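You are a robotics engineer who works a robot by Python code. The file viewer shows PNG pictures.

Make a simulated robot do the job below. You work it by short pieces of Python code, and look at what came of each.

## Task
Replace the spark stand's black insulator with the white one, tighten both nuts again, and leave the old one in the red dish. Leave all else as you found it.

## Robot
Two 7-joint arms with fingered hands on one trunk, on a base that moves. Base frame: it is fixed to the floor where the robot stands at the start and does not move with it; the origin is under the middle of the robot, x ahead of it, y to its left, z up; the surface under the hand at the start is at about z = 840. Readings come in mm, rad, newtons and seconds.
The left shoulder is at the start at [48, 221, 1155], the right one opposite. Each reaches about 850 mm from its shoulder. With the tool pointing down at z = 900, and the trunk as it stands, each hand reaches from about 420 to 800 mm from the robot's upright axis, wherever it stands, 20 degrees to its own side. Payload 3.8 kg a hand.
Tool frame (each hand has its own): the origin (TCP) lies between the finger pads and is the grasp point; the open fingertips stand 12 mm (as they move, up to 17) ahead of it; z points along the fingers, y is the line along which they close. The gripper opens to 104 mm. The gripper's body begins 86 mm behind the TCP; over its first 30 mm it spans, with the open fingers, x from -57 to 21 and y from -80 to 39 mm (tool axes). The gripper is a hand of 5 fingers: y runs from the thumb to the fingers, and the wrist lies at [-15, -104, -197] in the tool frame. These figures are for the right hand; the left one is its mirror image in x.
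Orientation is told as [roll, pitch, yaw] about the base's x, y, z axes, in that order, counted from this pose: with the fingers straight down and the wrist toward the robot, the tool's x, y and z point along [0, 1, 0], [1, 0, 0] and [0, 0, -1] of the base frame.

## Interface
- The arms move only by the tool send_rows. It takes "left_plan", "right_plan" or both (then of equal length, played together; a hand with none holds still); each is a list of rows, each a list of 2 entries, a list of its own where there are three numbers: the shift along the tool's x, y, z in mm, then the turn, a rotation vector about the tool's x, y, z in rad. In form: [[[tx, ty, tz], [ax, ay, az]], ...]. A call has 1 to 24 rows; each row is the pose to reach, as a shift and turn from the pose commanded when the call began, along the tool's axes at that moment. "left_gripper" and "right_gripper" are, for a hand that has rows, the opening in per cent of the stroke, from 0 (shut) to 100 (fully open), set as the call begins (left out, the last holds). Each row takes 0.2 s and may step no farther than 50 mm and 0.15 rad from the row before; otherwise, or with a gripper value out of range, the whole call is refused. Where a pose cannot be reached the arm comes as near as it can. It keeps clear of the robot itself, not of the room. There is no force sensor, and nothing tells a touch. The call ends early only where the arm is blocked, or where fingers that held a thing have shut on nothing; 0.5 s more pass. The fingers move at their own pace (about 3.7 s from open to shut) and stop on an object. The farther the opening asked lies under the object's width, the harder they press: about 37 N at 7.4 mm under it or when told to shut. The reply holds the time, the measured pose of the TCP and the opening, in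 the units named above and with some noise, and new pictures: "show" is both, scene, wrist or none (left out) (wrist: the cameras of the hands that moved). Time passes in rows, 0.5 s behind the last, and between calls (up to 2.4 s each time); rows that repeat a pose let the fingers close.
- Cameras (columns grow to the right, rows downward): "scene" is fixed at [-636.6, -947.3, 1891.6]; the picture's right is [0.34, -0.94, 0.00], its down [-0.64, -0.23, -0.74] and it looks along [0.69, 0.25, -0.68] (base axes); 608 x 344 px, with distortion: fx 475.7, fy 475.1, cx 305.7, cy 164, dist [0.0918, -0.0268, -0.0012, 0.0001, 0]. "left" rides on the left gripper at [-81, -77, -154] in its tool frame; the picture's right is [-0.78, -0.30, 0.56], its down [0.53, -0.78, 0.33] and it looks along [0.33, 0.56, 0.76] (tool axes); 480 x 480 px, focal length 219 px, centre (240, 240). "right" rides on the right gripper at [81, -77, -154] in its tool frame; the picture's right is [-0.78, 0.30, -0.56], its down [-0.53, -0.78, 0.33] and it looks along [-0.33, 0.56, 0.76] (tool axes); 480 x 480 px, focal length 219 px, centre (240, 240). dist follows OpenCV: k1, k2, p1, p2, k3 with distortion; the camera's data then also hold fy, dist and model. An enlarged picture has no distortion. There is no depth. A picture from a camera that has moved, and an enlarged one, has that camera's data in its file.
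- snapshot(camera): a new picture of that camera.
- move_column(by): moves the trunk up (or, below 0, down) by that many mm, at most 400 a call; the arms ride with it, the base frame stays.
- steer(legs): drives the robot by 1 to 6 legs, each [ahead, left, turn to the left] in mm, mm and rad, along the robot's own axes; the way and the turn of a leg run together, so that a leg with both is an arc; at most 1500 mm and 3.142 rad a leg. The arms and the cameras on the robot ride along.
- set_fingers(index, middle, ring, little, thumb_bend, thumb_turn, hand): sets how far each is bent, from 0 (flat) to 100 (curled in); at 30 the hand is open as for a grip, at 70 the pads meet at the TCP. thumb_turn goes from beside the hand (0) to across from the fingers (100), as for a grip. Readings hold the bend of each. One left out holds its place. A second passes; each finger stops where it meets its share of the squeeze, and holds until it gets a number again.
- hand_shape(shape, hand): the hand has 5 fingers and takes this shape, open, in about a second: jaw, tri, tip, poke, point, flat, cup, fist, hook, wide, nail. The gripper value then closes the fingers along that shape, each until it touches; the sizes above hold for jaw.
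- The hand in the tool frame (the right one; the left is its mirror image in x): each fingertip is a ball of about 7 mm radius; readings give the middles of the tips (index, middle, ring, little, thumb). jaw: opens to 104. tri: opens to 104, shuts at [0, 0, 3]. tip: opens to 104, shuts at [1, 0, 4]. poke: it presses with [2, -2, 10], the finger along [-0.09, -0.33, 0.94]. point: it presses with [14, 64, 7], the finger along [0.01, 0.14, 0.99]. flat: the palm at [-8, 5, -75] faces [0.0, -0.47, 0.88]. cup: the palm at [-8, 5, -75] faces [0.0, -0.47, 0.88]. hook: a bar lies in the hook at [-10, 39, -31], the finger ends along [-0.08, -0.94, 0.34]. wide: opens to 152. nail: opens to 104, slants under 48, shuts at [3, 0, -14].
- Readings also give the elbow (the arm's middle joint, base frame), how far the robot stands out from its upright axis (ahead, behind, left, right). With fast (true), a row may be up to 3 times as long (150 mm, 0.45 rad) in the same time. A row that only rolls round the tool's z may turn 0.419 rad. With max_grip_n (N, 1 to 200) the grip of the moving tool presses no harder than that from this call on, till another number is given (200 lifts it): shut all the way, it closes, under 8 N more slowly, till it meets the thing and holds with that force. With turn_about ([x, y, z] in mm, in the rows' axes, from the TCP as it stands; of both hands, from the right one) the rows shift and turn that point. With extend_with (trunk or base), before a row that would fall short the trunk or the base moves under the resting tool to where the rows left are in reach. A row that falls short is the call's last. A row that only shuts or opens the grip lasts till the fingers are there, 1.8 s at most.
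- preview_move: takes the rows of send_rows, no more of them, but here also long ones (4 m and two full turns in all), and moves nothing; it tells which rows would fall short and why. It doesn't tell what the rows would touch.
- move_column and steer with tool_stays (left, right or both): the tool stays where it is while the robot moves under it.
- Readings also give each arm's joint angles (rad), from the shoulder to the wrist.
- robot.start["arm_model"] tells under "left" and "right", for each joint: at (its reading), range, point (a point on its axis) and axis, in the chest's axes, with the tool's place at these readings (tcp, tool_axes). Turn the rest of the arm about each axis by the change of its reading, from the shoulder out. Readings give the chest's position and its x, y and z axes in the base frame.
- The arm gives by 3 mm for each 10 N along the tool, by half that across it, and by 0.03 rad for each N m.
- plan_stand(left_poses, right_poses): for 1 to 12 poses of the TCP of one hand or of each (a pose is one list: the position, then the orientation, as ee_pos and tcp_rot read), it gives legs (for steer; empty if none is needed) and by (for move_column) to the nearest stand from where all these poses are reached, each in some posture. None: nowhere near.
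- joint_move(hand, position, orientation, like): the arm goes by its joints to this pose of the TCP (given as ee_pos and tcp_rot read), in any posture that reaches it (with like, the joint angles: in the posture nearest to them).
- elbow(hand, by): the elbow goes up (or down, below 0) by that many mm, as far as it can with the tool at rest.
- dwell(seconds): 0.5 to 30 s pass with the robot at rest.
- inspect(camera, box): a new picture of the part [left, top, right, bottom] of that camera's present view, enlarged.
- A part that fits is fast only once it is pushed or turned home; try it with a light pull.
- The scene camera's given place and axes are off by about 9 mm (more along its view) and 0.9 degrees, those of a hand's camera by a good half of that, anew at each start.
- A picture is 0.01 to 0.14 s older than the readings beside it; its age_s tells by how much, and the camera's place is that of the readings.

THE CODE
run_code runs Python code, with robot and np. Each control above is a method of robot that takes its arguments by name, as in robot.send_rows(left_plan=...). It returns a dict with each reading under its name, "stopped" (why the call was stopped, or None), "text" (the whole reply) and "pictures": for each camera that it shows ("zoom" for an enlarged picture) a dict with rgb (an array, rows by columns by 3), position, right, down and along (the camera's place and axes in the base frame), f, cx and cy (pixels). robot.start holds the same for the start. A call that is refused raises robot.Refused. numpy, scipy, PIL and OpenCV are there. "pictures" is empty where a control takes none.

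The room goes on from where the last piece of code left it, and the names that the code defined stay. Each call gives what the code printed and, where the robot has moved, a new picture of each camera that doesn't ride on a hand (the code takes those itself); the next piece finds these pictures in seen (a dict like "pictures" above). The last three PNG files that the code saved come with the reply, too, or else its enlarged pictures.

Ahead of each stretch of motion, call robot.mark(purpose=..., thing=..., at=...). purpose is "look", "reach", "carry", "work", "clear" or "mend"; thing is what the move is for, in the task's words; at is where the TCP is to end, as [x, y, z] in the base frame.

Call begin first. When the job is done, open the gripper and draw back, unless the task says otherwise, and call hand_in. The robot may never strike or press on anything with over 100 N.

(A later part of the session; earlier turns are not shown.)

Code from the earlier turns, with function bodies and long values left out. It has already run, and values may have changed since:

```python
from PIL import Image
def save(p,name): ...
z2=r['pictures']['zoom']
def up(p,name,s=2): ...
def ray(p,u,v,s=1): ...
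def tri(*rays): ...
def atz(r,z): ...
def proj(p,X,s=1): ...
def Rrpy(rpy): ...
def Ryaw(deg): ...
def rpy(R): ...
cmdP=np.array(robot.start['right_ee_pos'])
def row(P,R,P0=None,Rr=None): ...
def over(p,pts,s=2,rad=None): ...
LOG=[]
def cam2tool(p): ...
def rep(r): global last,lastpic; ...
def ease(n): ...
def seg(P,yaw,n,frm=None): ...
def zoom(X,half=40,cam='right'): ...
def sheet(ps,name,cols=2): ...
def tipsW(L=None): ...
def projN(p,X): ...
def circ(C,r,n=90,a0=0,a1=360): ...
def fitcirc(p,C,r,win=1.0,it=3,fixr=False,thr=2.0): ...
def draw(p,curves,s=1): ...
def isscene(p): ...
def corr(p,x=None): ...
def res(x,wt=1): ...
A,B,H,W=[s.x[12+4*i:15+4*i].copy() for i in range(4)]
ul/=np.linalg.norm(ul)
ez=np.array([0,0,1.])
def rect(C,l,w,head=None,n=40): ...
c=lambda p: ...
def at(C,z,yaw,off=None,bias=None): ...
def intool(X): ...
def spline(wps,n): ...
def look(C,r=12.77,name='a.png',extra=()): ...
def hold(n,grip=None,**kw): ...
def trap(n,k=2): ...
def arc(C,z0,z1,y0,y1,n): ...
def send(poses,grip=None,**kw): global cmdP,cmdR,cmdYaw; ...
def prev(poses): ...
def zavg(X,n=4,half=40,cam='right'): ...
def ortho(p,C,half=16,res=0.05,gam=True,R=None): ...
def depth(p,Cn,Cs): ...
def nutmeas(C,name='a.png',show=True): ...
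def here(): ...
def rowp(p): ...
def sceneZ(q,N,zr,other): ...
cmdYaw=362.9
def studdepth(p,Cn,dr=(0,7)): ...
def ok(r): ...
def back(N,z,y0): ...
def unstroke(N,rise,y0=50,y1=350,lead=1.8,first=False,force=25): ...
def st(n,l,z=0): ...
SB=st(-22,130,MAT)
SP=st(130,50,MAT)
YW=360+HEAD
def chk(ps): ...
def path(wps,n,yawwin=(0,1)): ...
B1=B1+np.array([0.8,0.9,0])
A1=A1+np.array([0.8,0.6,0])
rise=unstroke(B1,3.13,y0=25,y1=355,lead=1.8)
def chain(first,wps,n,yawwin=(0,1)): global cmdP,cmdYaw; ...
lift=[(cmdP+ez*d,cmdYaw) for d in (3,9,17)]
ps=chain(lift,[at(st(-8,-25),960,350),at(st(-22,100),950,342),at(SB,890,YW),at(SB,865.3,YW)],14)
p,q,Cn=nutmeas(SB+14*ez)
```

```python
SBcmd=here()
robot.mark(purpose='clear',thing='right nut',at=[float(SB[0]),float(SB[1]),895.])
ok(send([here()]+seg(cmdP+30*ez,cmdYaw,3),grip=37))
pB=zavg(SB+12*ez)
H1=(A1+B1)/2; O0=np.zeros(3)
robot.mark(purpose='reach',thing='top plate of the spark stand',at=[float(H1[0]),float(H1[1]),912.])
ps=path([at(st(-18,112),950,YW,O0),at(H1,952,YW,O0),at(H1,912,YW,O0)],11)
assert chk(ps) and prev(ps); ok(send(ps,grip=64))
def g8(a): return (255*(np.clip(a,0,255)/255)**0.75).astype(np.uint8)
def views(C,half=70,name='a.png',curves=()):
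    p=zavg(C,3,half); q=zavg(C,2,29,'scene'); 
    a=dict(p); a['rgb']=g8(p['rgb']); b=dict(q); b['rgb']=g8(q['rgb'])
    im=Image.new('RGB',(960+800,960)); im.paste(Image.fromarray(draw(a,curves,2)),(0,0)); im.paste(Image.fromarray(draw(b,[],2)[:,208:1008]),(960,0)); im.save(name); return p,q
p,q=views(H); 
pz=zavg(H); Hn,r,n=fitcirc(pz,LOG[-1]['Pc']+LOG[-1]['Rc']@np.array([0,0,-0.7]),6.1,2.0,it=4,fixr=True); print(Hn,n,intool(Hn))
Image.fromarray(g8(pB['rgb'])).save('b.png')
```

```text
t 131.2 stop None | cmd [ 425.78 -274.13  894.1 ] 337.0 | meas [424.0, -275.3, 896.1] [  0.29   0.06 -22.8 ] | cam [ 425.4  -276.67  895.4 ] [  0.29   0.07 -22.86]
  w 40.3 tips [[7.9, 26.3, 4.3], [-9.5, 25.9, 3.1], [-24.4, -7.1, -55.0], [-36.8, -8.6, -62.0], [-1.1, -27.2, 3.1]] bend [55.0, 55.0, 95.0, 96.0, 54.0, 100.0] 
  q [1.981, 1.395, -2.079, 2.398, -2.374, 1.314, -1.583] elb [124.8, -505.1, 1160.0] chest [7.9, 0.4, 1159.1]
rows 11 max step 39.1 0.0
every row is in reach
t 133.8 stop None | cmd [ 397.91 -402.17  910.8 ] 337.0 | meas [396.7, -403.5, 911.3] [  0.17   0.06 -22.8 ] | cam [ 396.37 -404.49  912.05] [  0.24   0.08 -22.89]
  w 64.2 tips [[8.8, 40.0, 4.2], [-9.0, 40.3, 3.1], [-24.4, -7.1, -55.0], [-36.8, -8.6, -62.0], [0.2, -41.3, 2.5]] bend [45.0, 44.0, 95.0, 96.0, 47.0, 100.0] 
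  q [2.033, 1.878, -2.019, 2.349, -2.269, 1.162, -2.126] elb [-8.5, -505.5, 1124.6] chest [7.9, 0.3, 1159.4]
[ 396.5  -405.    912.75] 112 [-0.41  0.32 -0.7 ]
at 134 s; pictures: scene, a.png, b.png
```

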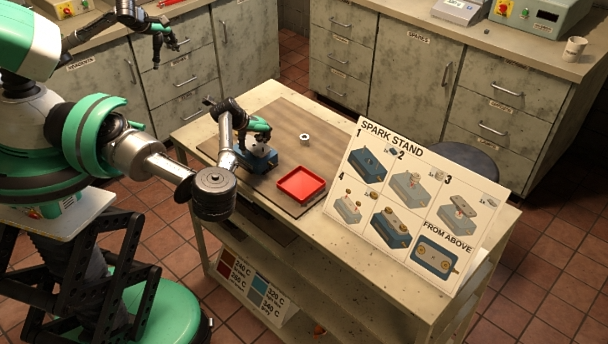

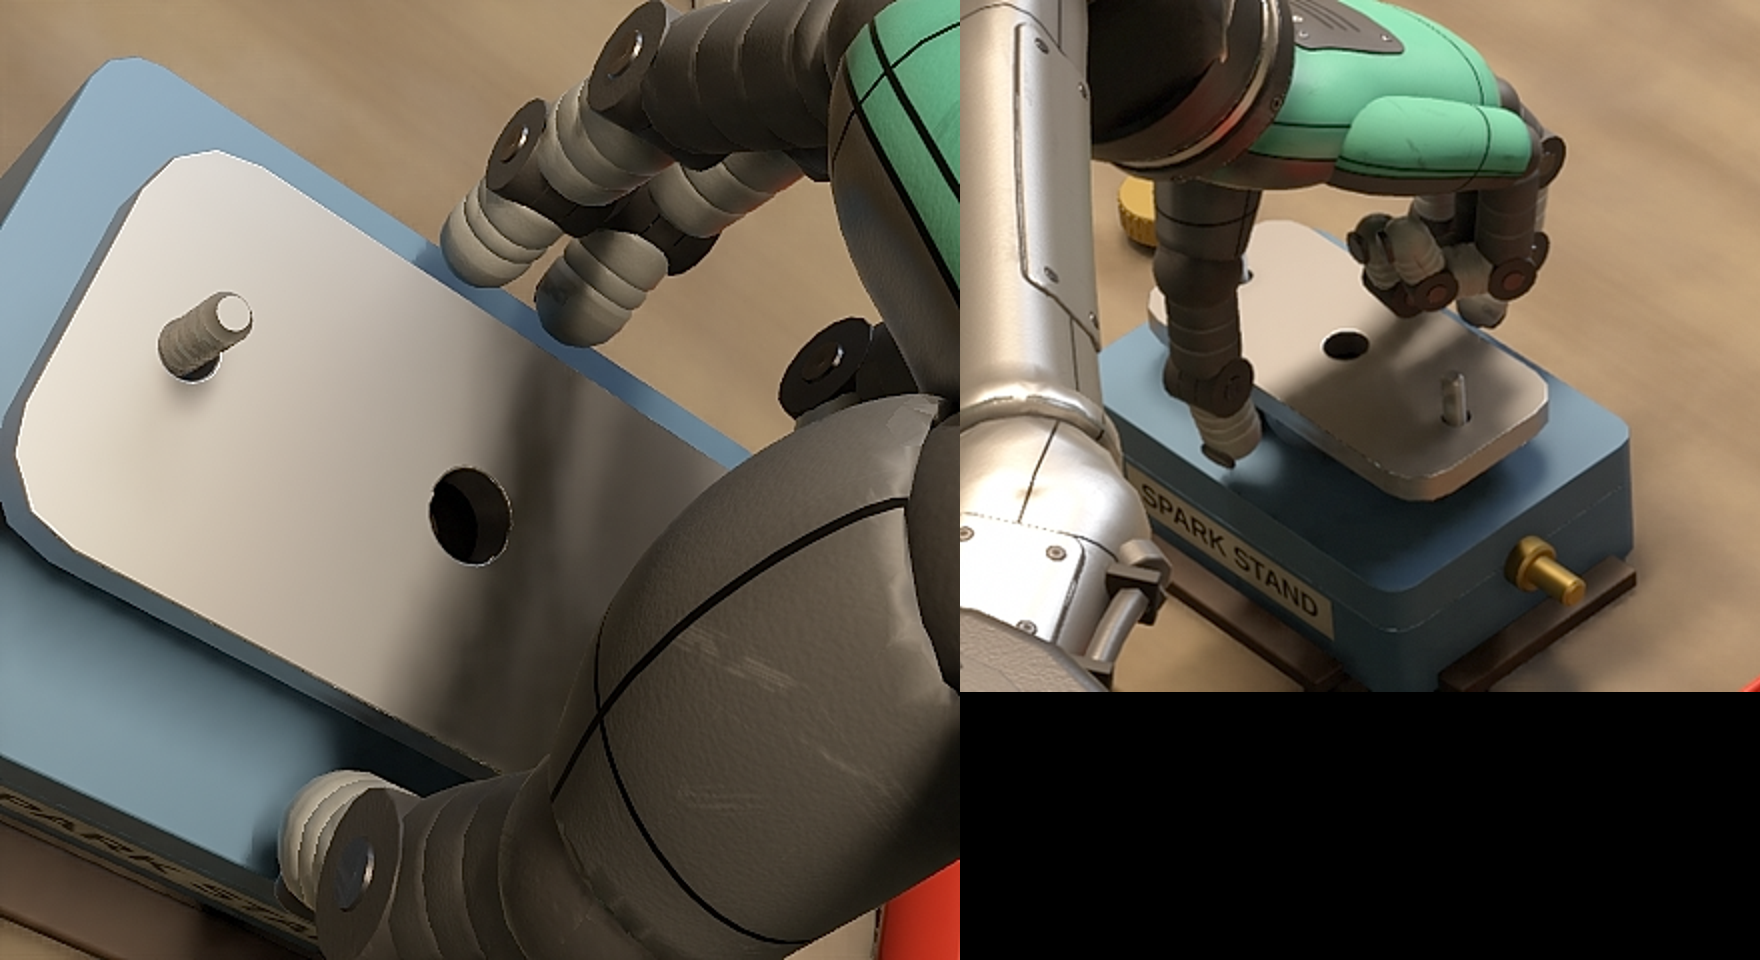

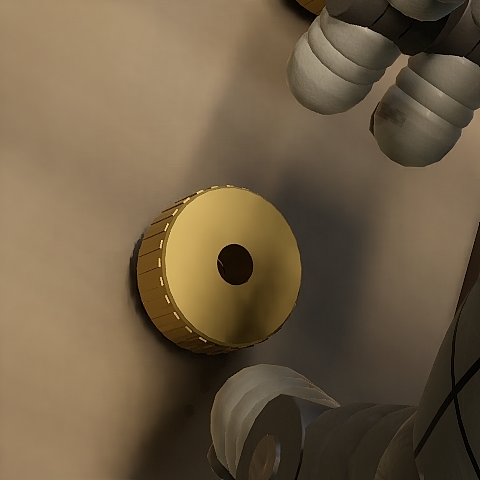

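```python
ok(hold(1,grip=41,max_grip_n=25))
def rec(C): return dict(cmd=here(),L=LOG[-1],wide=zavg(C,3,70),stud=zavg(A-6*ez,3),mid=zavg(C,3),sc=zavg(H,2,29,'scene'))
PL0=rec(H)
robot.mark(purpose='carry',thing='top plate',at=[float(SP[0]),float(SP[1]),873.])
ok(send([(cmdP+ez*d,cmdYaw) for d in (1.5,4,8,13,19,25,30)]))
PL1=rec(H+30*ez)
p,q=views(H+20*ez); Image.fromarray(g8(PL0['wide']['rgb'])).resize((960,960),Image.BICUBIC).save('b.png')
```

```text
t 135.1 stop None | cmd [ 397.91 -402.17  910.8 ] 337.0 | meas [396.4, -403.4, 911.6] [  0.29   0.11 -22.8 ] | cam [ 396.09 -404.37  912.32] [  0.25   0.1  -22.92]
  w 44.9 tips [[8.3, 29.5, 3.9], [-9.4, 30.4, 3.5], [-25.4, -7.4, -60.0], [-35.9, -7.2, -66.2], [0.6, -32.1, 3.1]] bend [52.0, 52.0, 98.0, 100.0, 55.0, 100.0] 
  q [2.033, 1.878, -2.019, 2.351, -2.267, 1.164, -2.126] elb [-5.9, -505.7, 1117.2] chest [7.8, 0.4, 1159.4]
t 137.0 stop None | cmd [ 397.91 -402.17  940.8 ] 337.0 | meas [396.7, -402.4, 940.5] [  0.29   0.06 -22.8 ] | cam [ 396.55 -402.99  940.19] [  0.12   0.18 -23.04]
  w 45.8 tips [[8.8, 29.5, 3.4], [-8.6, 31.4, 3.5], [-25.3, -3.6, -65.4], [-36.1, -6.4, -71.9], [0.3, -33.6, 3.2]] bend [52.0, 52.0, 100.0, 100.0, 54.0, 100.0] 
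  q [2.093, 1.883, -1.965, 2.361, -2.187, 1.244, -2.173] elb [-5.4, -506.1, 1119.3] chest [8.3, 0.0, 1159.1]
at 137 s; pictures: scene, a.png, b.png
```

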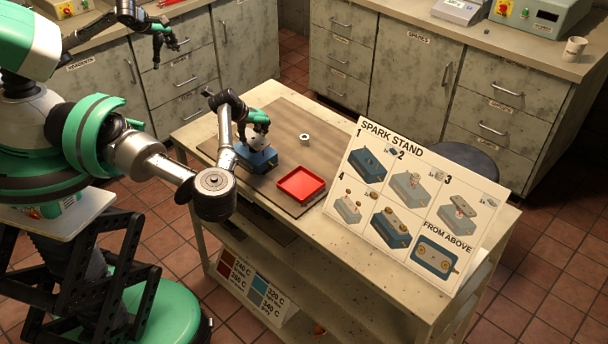

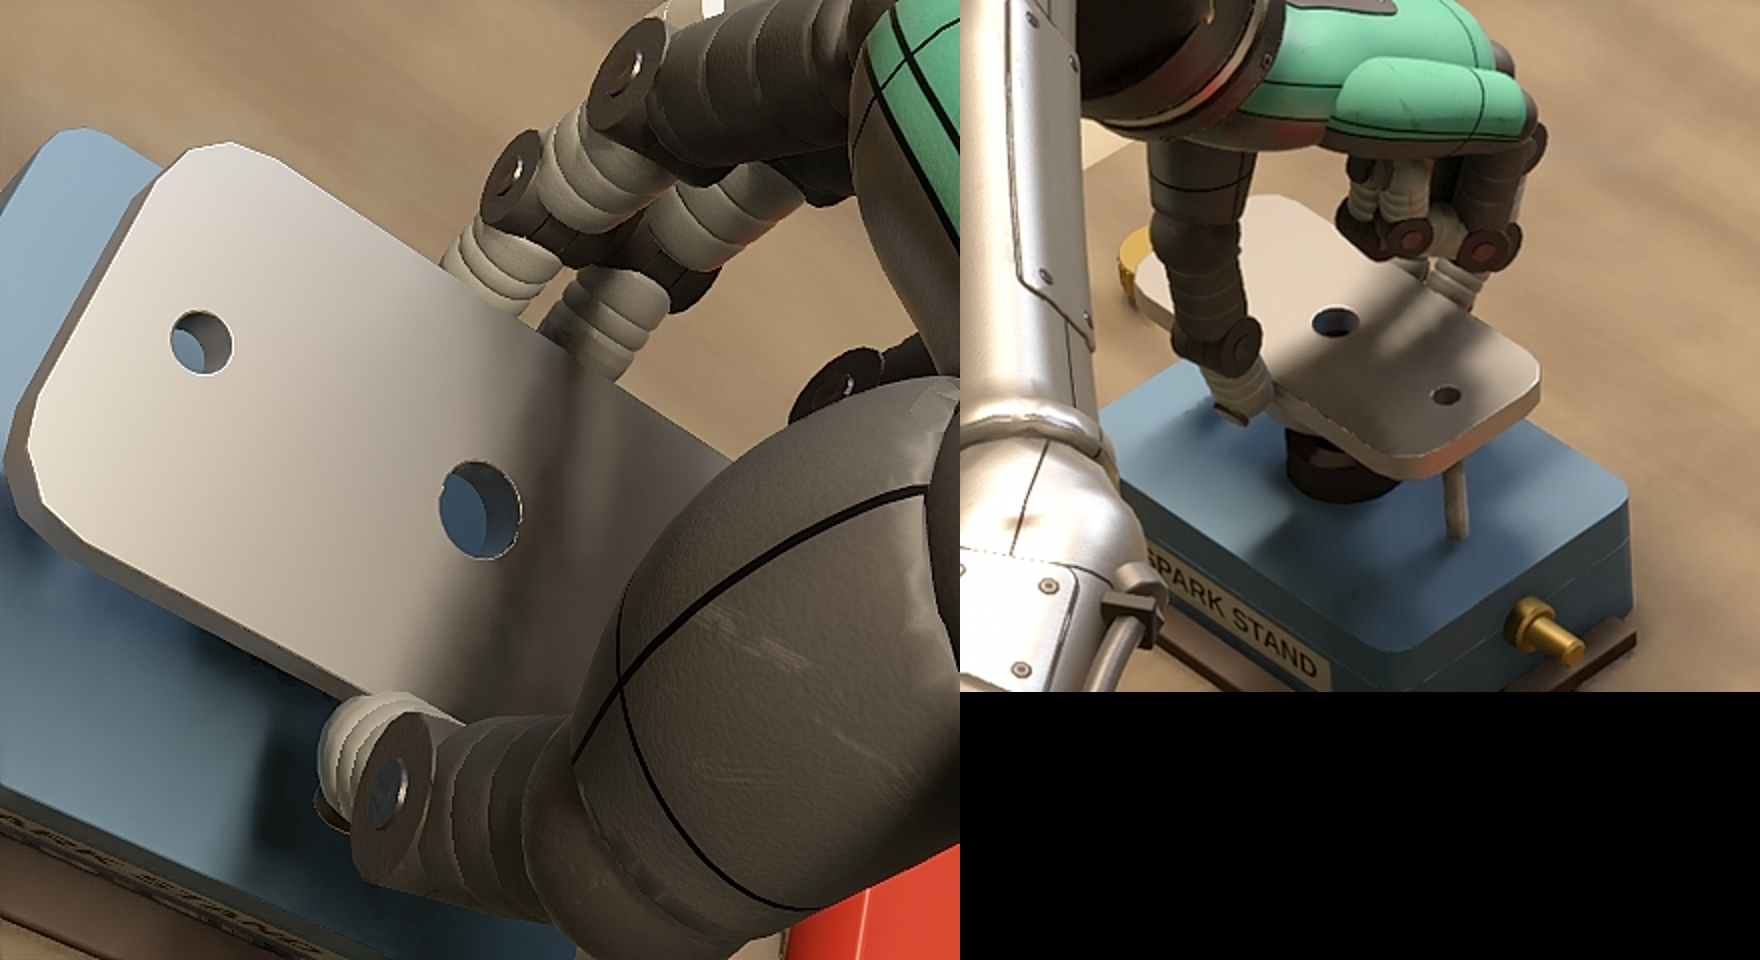

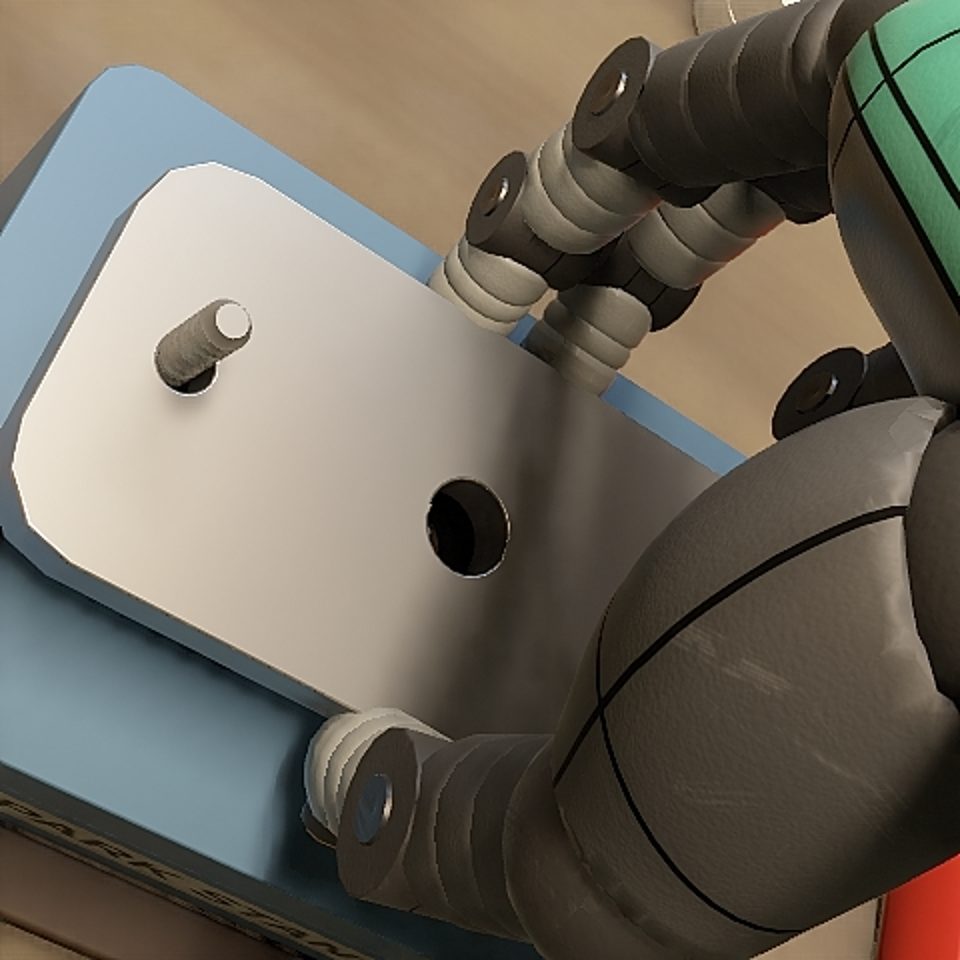

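```python
zz=c(z2); a=dict(zz); a['rgb']=(255*(zz['rgb']/255.)**0.45).astype(np.uint8)
i1=draw(a,[],6)[840:1200,1380:1900]; i2=draw(a,[circ(np.r_[H[:2],892],21,60),circ(np.r_[H[:2],896],21,25)],6)[840:1200,1380:1900]
sheet([i1,i2],'a.png')
```

```text
at 137 s; pictures: a.png
```

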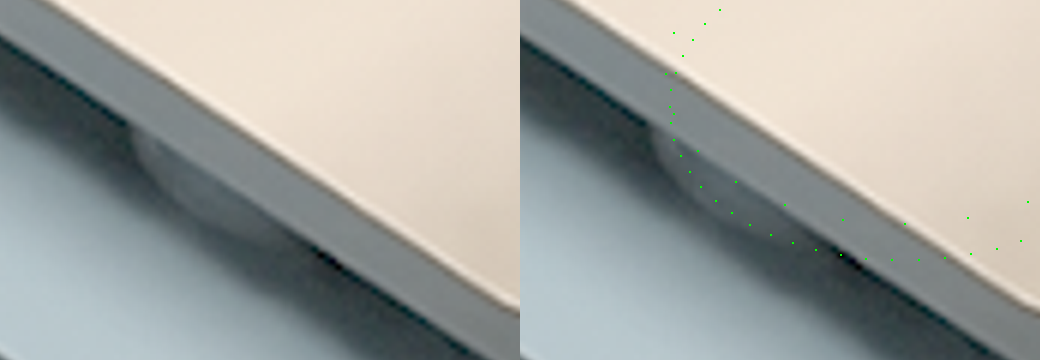

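```python
ps=path([at(st(25,10),958,YW,O0),at(st(115,44),945,YW,O0),at(SP,895,YW,O0),at(SP,871.5,YW,O0)],13)
assert chk(ps) and prev(ps); ok(send(ps)); SPcmd=here(); p,q=views(SP+20*ez)
```

```text
rows 13 max step 28.7 0.0
every row is in reach
t 140.0 stop None | cmd [ 536.42 -407.48  870.3 ] 337.0 | meas [535.0, -408.3, 872.5] [  0.29   0.06 -22.8 ] | cam [ 535.72 -409.24  873.24] [  0.2    0.06 -22.94]
  w 45.6 tips [[8.8, 29.5, 3.4], [-8.6, 30.2, 3.8], [-25.3, -3.6, -65.4], [-36.1, -6.4, -71.9], [0.3, -33.6, 3.2]] bend [52.0, 52.0, 100.0, 100.0, 53.0, 100.0] 
  q [1.939, 1.342, -2.08, 1.827, -2.201, 0.934, -1.983] elb [139.3, -498.2, 1160.5] chest [8.5, -1.2, 1159.8]
at 140 s; pictures: scene, a.png
```

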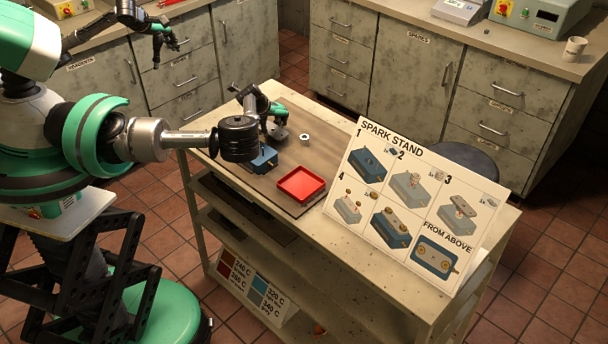

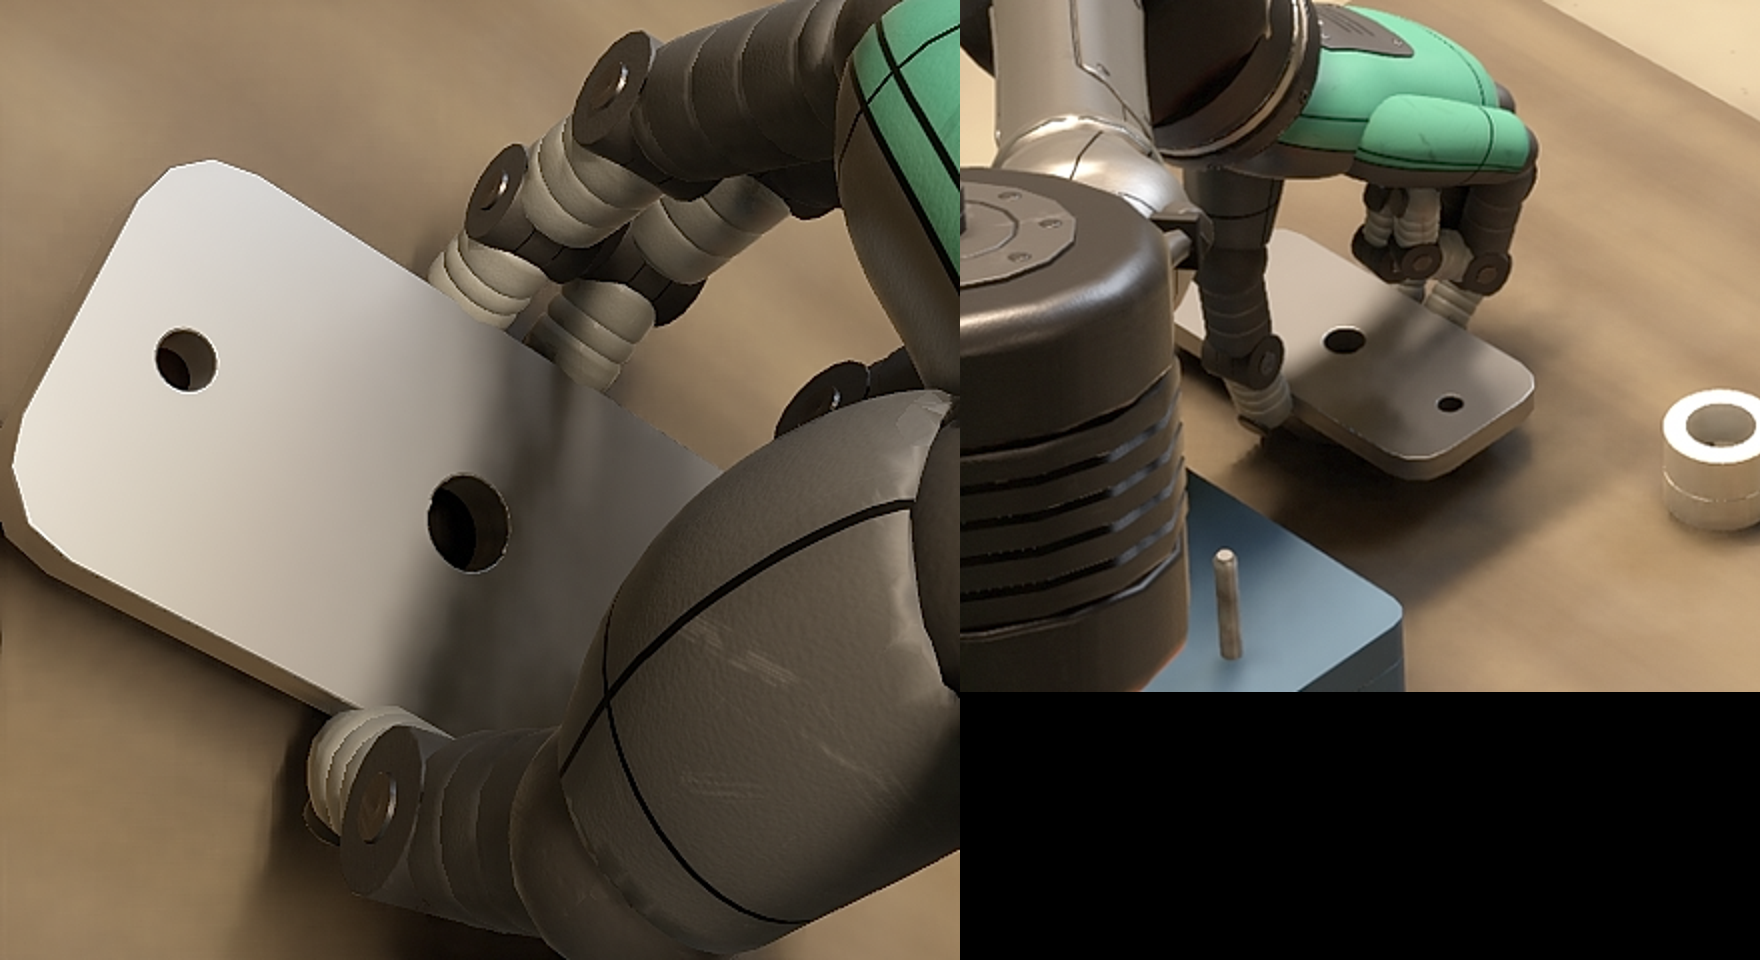

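```python
PL2=rec(SP+20*ez)
robot.mark(purpose='clear',thing='top plate',at=[float(SP[0]),float(SP[1]),902.])
ok(send([here()]+seg(cmdP+30*ez,cmdYaw,3),grip=62)); pP=zavg(SP+20*ez,3,70)
robot.mark(purpose='reach',thing='black insulator',at=[float(H1[0]),float(H1[1]),905.])
OI=np.array([0.3,1.2,0])
ps=path([at(st(105,38),950,YW,OI),at(st(15,4),956,YW,OI),at(H1,938,YW,OI)],9)
assert chk(ps) and prev(ps); ok(send(ps,grip=43)); p,q=views(H-8*ez,50)
Image.fromarray(g8(pP['rgb'])).save('b.png')
```

```text
t 142.1 stop None | cmd [ 536.42 -407.48  900.3 ] 337.0 | meas [534.8, -407.5, 900.9] [  0.29   0.06 -22.8 ] | cam [ 534.16 -410.19  900.34] [  0.24   0.09 -22.89]
  w 65.7 tips [[9.4, 39.3, 4.7], [-8.2, 38.7, 4.1], [-24.8, -7.1, -54.4], [-36.0, -7.7, -61.5], [-0.3, -40.3, 3.2]] bend [45.0, 45.0, 95.0, 96.0, 45.0, 99.0] 
  q [1.979, 1.367, -2.039, 1.85, -2.149, 0.997, -2.042] elb [134.0, -501.0, 1162.9] chest [8.3, -1.0, 1159.7]
rows 9 max step 33.4 0.0
every row is in reach
t 144.2 stop None | cmd [ 396.69 -401.98  936.8 ] 337.0 | meas [397.4, -402.9, 936.9] [  0.11   0.17 -22.98] | cam [ 396.69 -404.21  938.15] [  0.21  -0.04 -22.92]
  w 44.9 tips [[9.6, 28.9, 4.1], [-9.3, 28.5, 3.7], [-24.8, -7.1, -54.4], [-36.9, -8.2, -61.7], [-0.5, -29.7, 2.8]] bend [53.0, 53.0, 95.0, 96.0, 52.0, 100.0] 
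  q [2.089, 1.887, -1.976, 2.365, -2.199, 1.237, -2.166] elb [-9.9, -507.2, 1116.7] chest [8.3, -1.1, 1159.4]
at 144 s; pictures: scene, a.png, b.png
```

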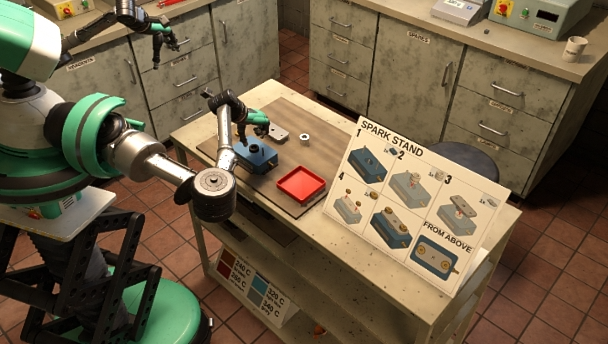

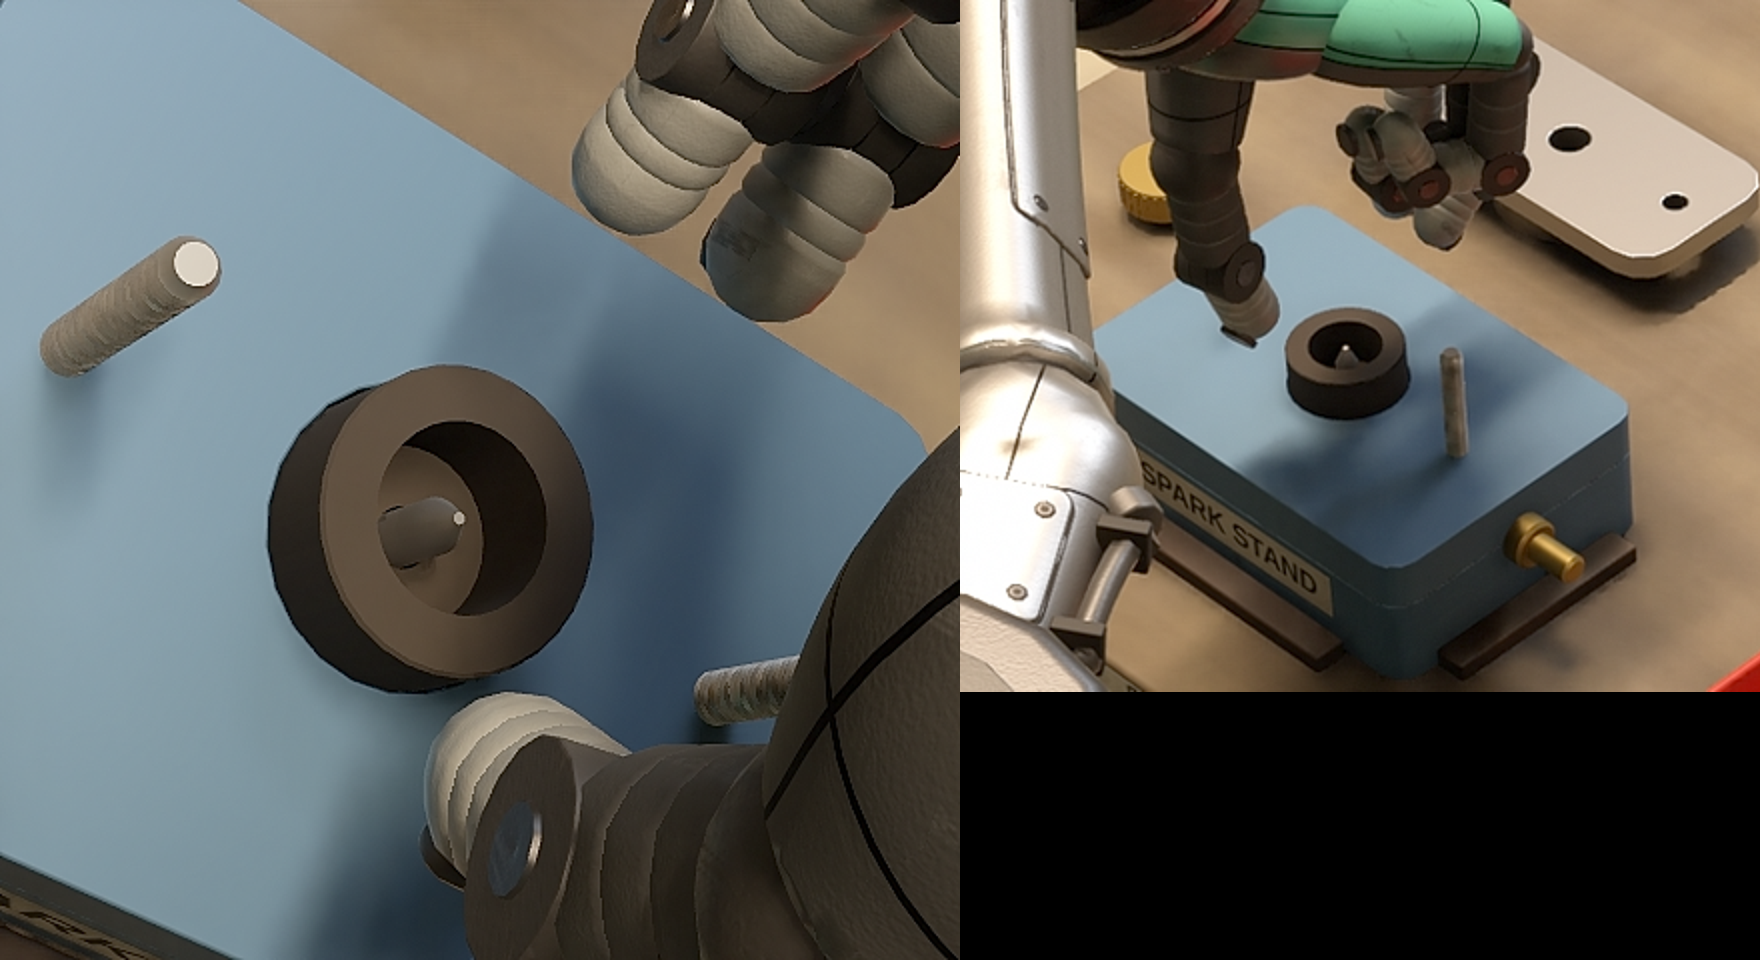

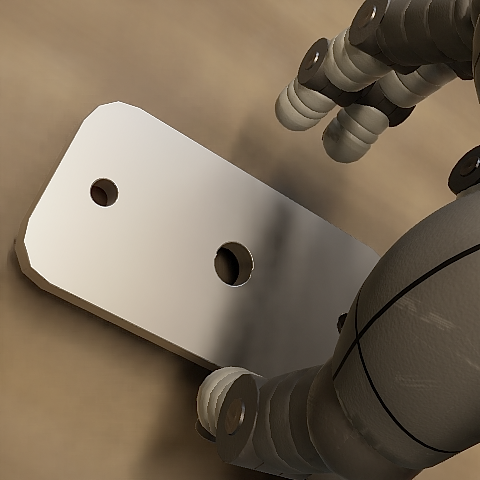

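```python
I0=dict(p=p,q=q,L=LOG[-1],cmd=here())
def both(p,q,Cg,r,win=1.5):
    Cg=np.array(Cg,float)
    for it in range(2):
        C1,r1,n1=fitcirc(p,Cg if it==0 else atz(ray(p,*proj(p,C1)),Cg[2]),r,win); C2,r2,n2=fitcirc(q,Cg if it==0 else atz(ray(q,*proj(q,C2)),Cg[2]),r,win)
        Cg,e=tri(ray(p,*proj(p,C1)),ray(q,*proj(q,C2)))
    print(Cg,e,'r',round(r1,2),round(r2,2),'n',n1,n2); return Cg
K=both(p,q,atz(ray(p,461,518,2),904),10); print(intool(K))
print('pin',tri(ray(p,459,518,2),ray(q,1345-960+208,347,2)))
print('studB foot',tri(ray(p,715,697,2),ray(q,1458-960+208,451,2)))
print('studA top',atz(ray(p,196,263,2),926.3),'foot',atz(ray(p,66,350,2),892))
zp=zavg(SP+10*ez,2,29,'scene'); a=dict(zp); a['rgb']=g8(zp['rgb']); Image.fromarray(draw(a,[rect(SP+20.5*ez-[1,1,0],110,52)],2)).save('a.png')
a=dict(p); a['rgb']=g8(p['rgb']); Image.fromarray(draw(a,[circ(K,16,50),circ(K-12*ez,16.4,50),circ(K-14*ez,10,30)],2)).save('b.png')
```

```text
[ 397.58 -404.44  904.26] [0.09, 0.09] r 9.94 9.9 n 118 113
[ 0.02  0.88 33.9 ]
pin (array([ 397.58, -404.25,  903.58]), [0.05, 0.05])
studB foot (array([ 381.53, -443.38,  892.27]), [0.29, 0.29])
studA top [ 413.72 -365.6   926.3 ] foot [ 413.8  -365.64  892.  ]
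at 144 s; pictures: a.png, b.png
```

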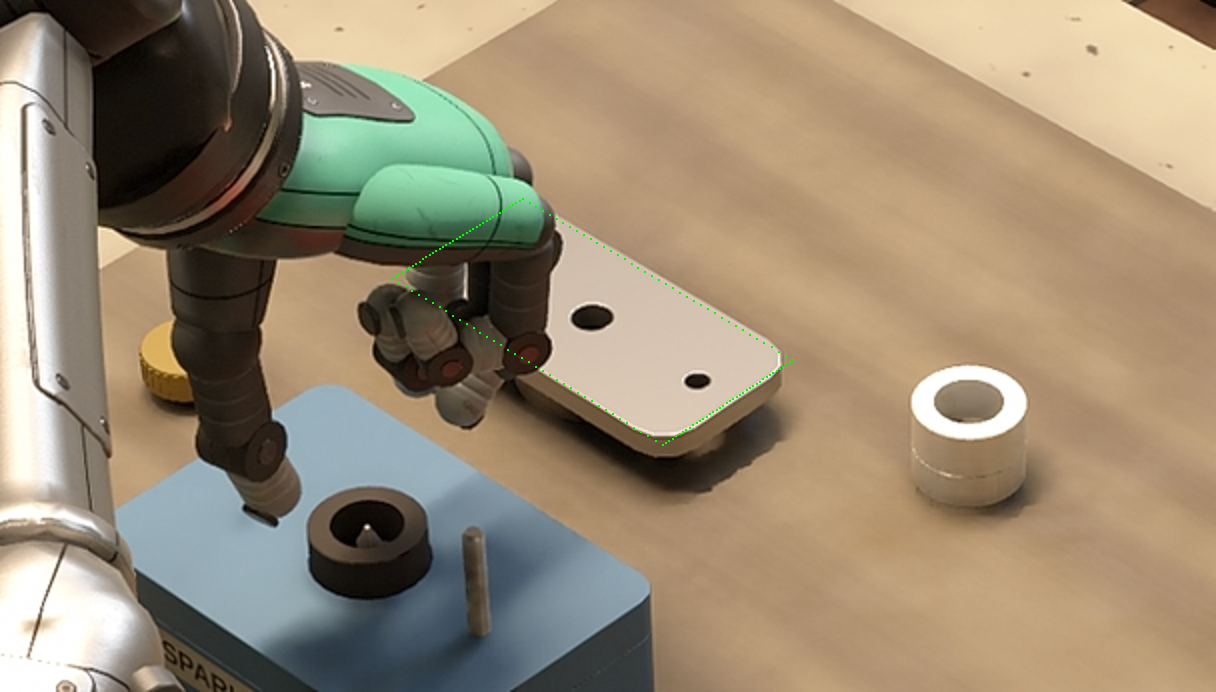

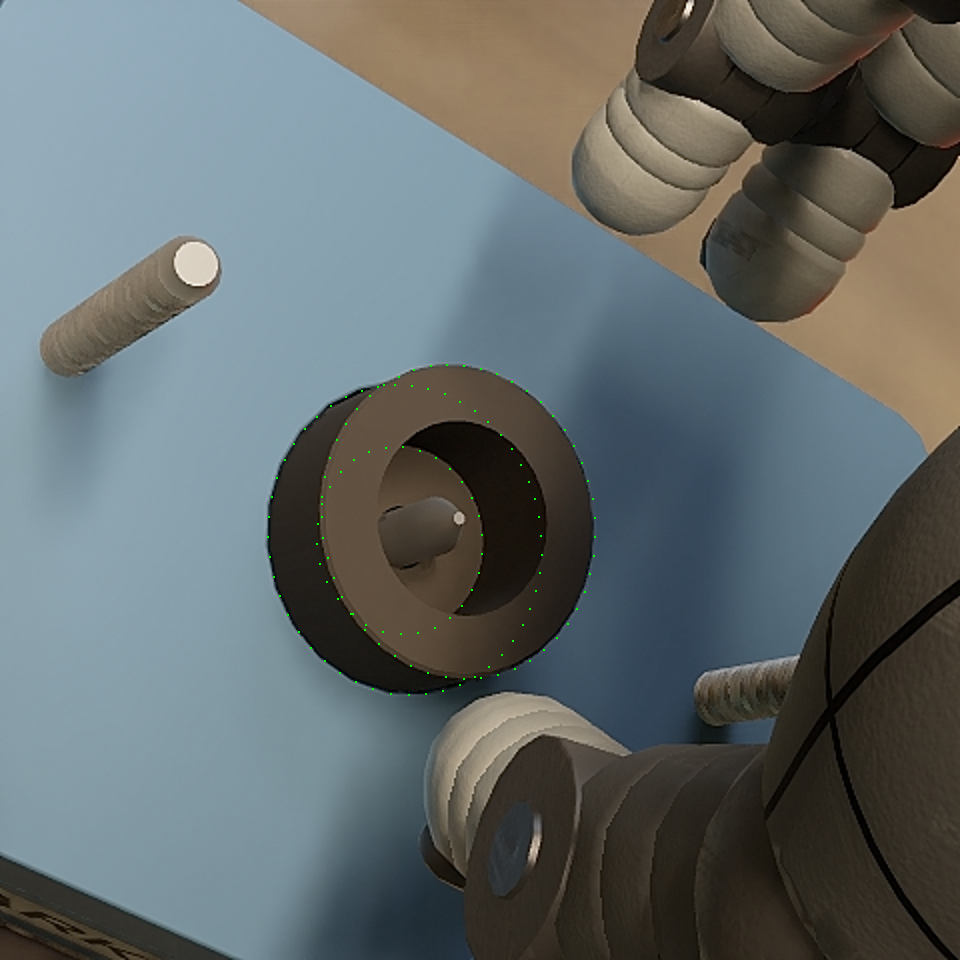

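```python
ok(send(seg(at(H1,904.2,YW,OI)[0],YW,5)))
ok(hold(1,grip=22,max_grip_n=22))
I1=dict(p=zavg(K),L=LOG[-1],cmd=here())
DISH=np.array([330.5,-588.1,855.])
robot.mark(purpose='carry',thing='black insulator',at=[330.5,-588.1,881.])
ok(send([(cmdP+ez*d,cmdYaw) for d in (1.5,4,8,14,21,29,36)]))
p,q=views(K+20*ez,50); I2=dict(p=p,q=q,L=LOG[-1],cmd=here())
Image.fromarray(g8(I1['p']['rgb'])).save('b.png')
```

```text
t 145.7 stop None | cmd [ 396.69 -401.98  903.  ] 337.0 | meas [396.6, -401.9, 902.9] [  0.17   0.06 -23.03] | cam [ 396.1  -403.29  904.55] [  0.27  -0.02 -22.98]
  w 44.9 tips [[9.6, 28.9, 4.1], [-9.3, 28.5, 3.7], [-24.8, -7.1, -54.4], [-36.9, -8.2, -61.7], [-0.5, -29.7, 2.8]] bend [53.0, 53.0, 95.0, 96.0, 52.0, 100.0] 
  q [2.063, 1.887, -2.068, 2.351, -2.295, 1.155, -2.121] elb [-8.8, -505.6, 1119.5] chest [8.6, -0.4, 1159.8]
t 147.0 stop None | cmd [ 396.69 -401.98  903.  ] 337.0 | meas [396.2, -401.9, 903.1] [  0.17   0.06 -23.03] | cam [ 395.64 -403.29  904.73] [  0.27  -0.01 -23.01]
  w 27.3 tips [[7.9, 21.0, 4.2], [-9.3, 20.4, 2.9], [-25.5, -7.2, -63.5], [-36.5, -6.9, -67.9], [0.3, -19.4, 2.4]] bend [59.0, 61.0, 100.0, 100.0, 60.0, 100.0] 
  q [2.063, 1.888, -2.068, 2.353, -2.293, 1.157, -2.122] elb [-8.8, -505.6, 1119.5] chest [8.4, -0.3, 1159.8]
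t 148.9 stop None | cmd [ 396.69 -401.98  939.  ] 337.0 | meas [396.4, -402.5, 941.2] [  0.17   0.06 -23.03] | cam [ 395.2  -403.31  940.78] [  0.18   0.04 -22.95]
  w 25.6 tips [[9.4, 21.4, 3.9], [-9.3, 20.4, 2.9], [-25.3, -5.2, -65.1], [-36.9, -6.4, -70.8], [0.2, -18.2, 1.6]] bend [60.0, 61.0, 100.0, 100.0, 61.0, 100.0] 
  q [2.086, 1.89, -1.96, 2.368, -2.189, 1.243, -2.173] elb [-9.2, -507.9, 1116.7] chest [8.7, -0.5, 1159.8]
at 149 s; pictures: scene, a.png, b.png
```

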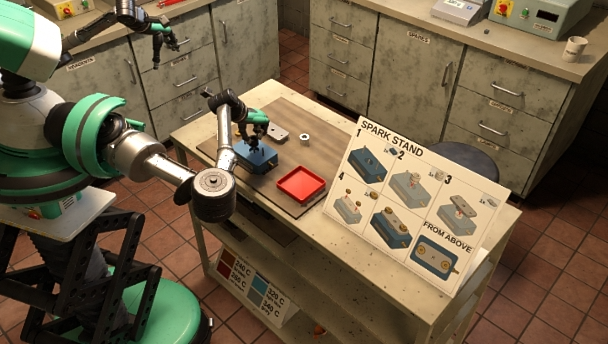

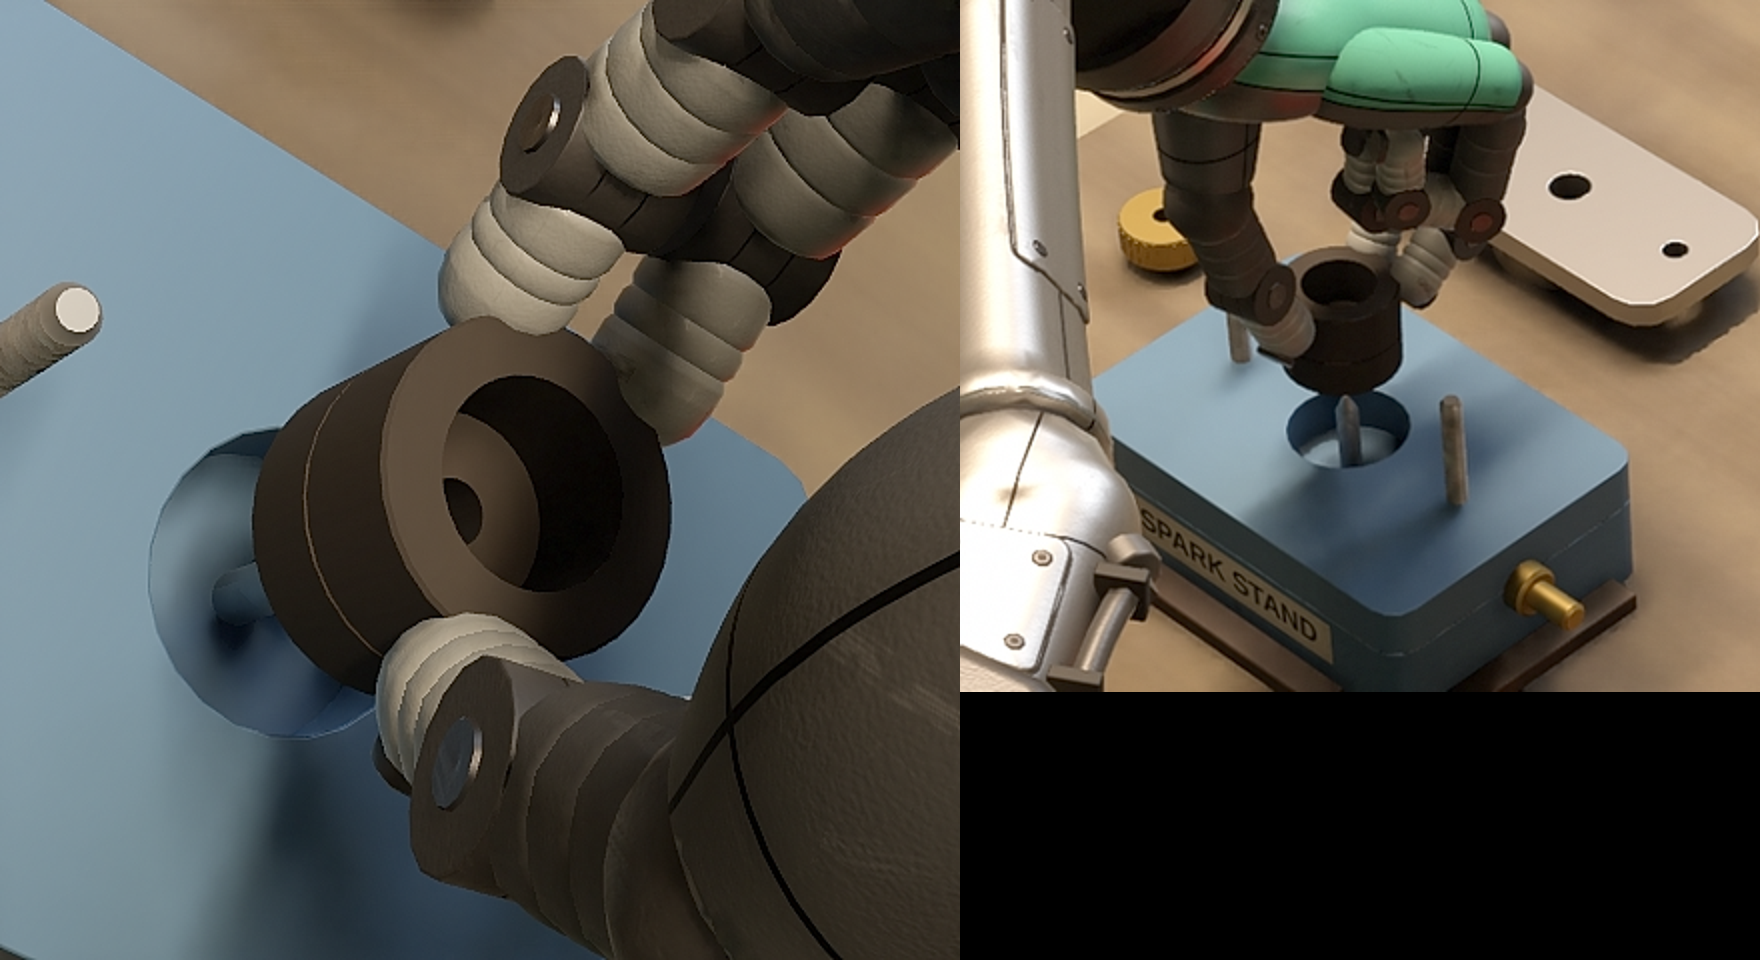

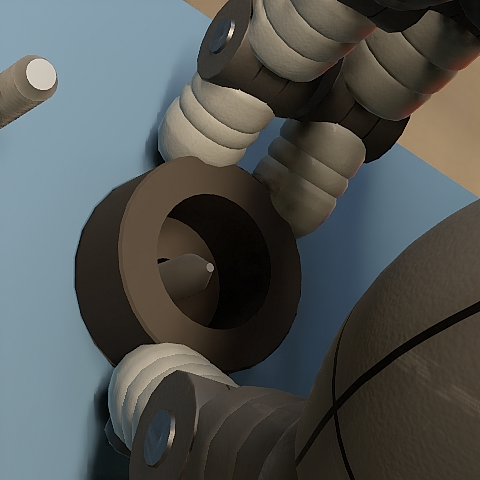

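```python
D1=np.array([334.5,-579.,855])
robot.mark(purpose='carry',thing='black insulator',at=[334.5,-579.,881.])
ps=path([at(st(0,-6),966,YW,OI),at(st(0,-70),968,YW,OI),at(D1+12*ul,935,328,OI),at(D1,900,328,OI),at(D1,880.6,328,OI)],16)
assert chk(ps) and prev(ps); ok(send(ps)); p,q=views(D1+15*ez,70)
```

```text
rows 16 max step 30.6 0.011
every row is in reach
t 152.6 stop None | cmd [ 332.82 -577.82  879.4 ] 328.0 | meas [331.8, -578.5, 882.4] [  0.     0.06 -31.86] | cam [ 332.67 -579.45  880.39] [  0.14   0.01 -31.73]
  w 26.2 tips [[8.3, 20.3, 4.1], [-8.6, 18.4, 2.8], [-25.3, -5.2, -65.1], [-36.9, -6.4, -70.8], [-0.1, -19.6, 3.2]] bend [60.0, 61.0, 100.0, 100.0, 60.0, 100.0] 
  q [2.115, 2.211, -2.016, 2.042, -2.138, 1.009, -2.616] elb [-85.2, -471.8, 1082.8] chest [8.1, 0.6, 1159.0]
at 153 s; pictures: scene, a.png
```

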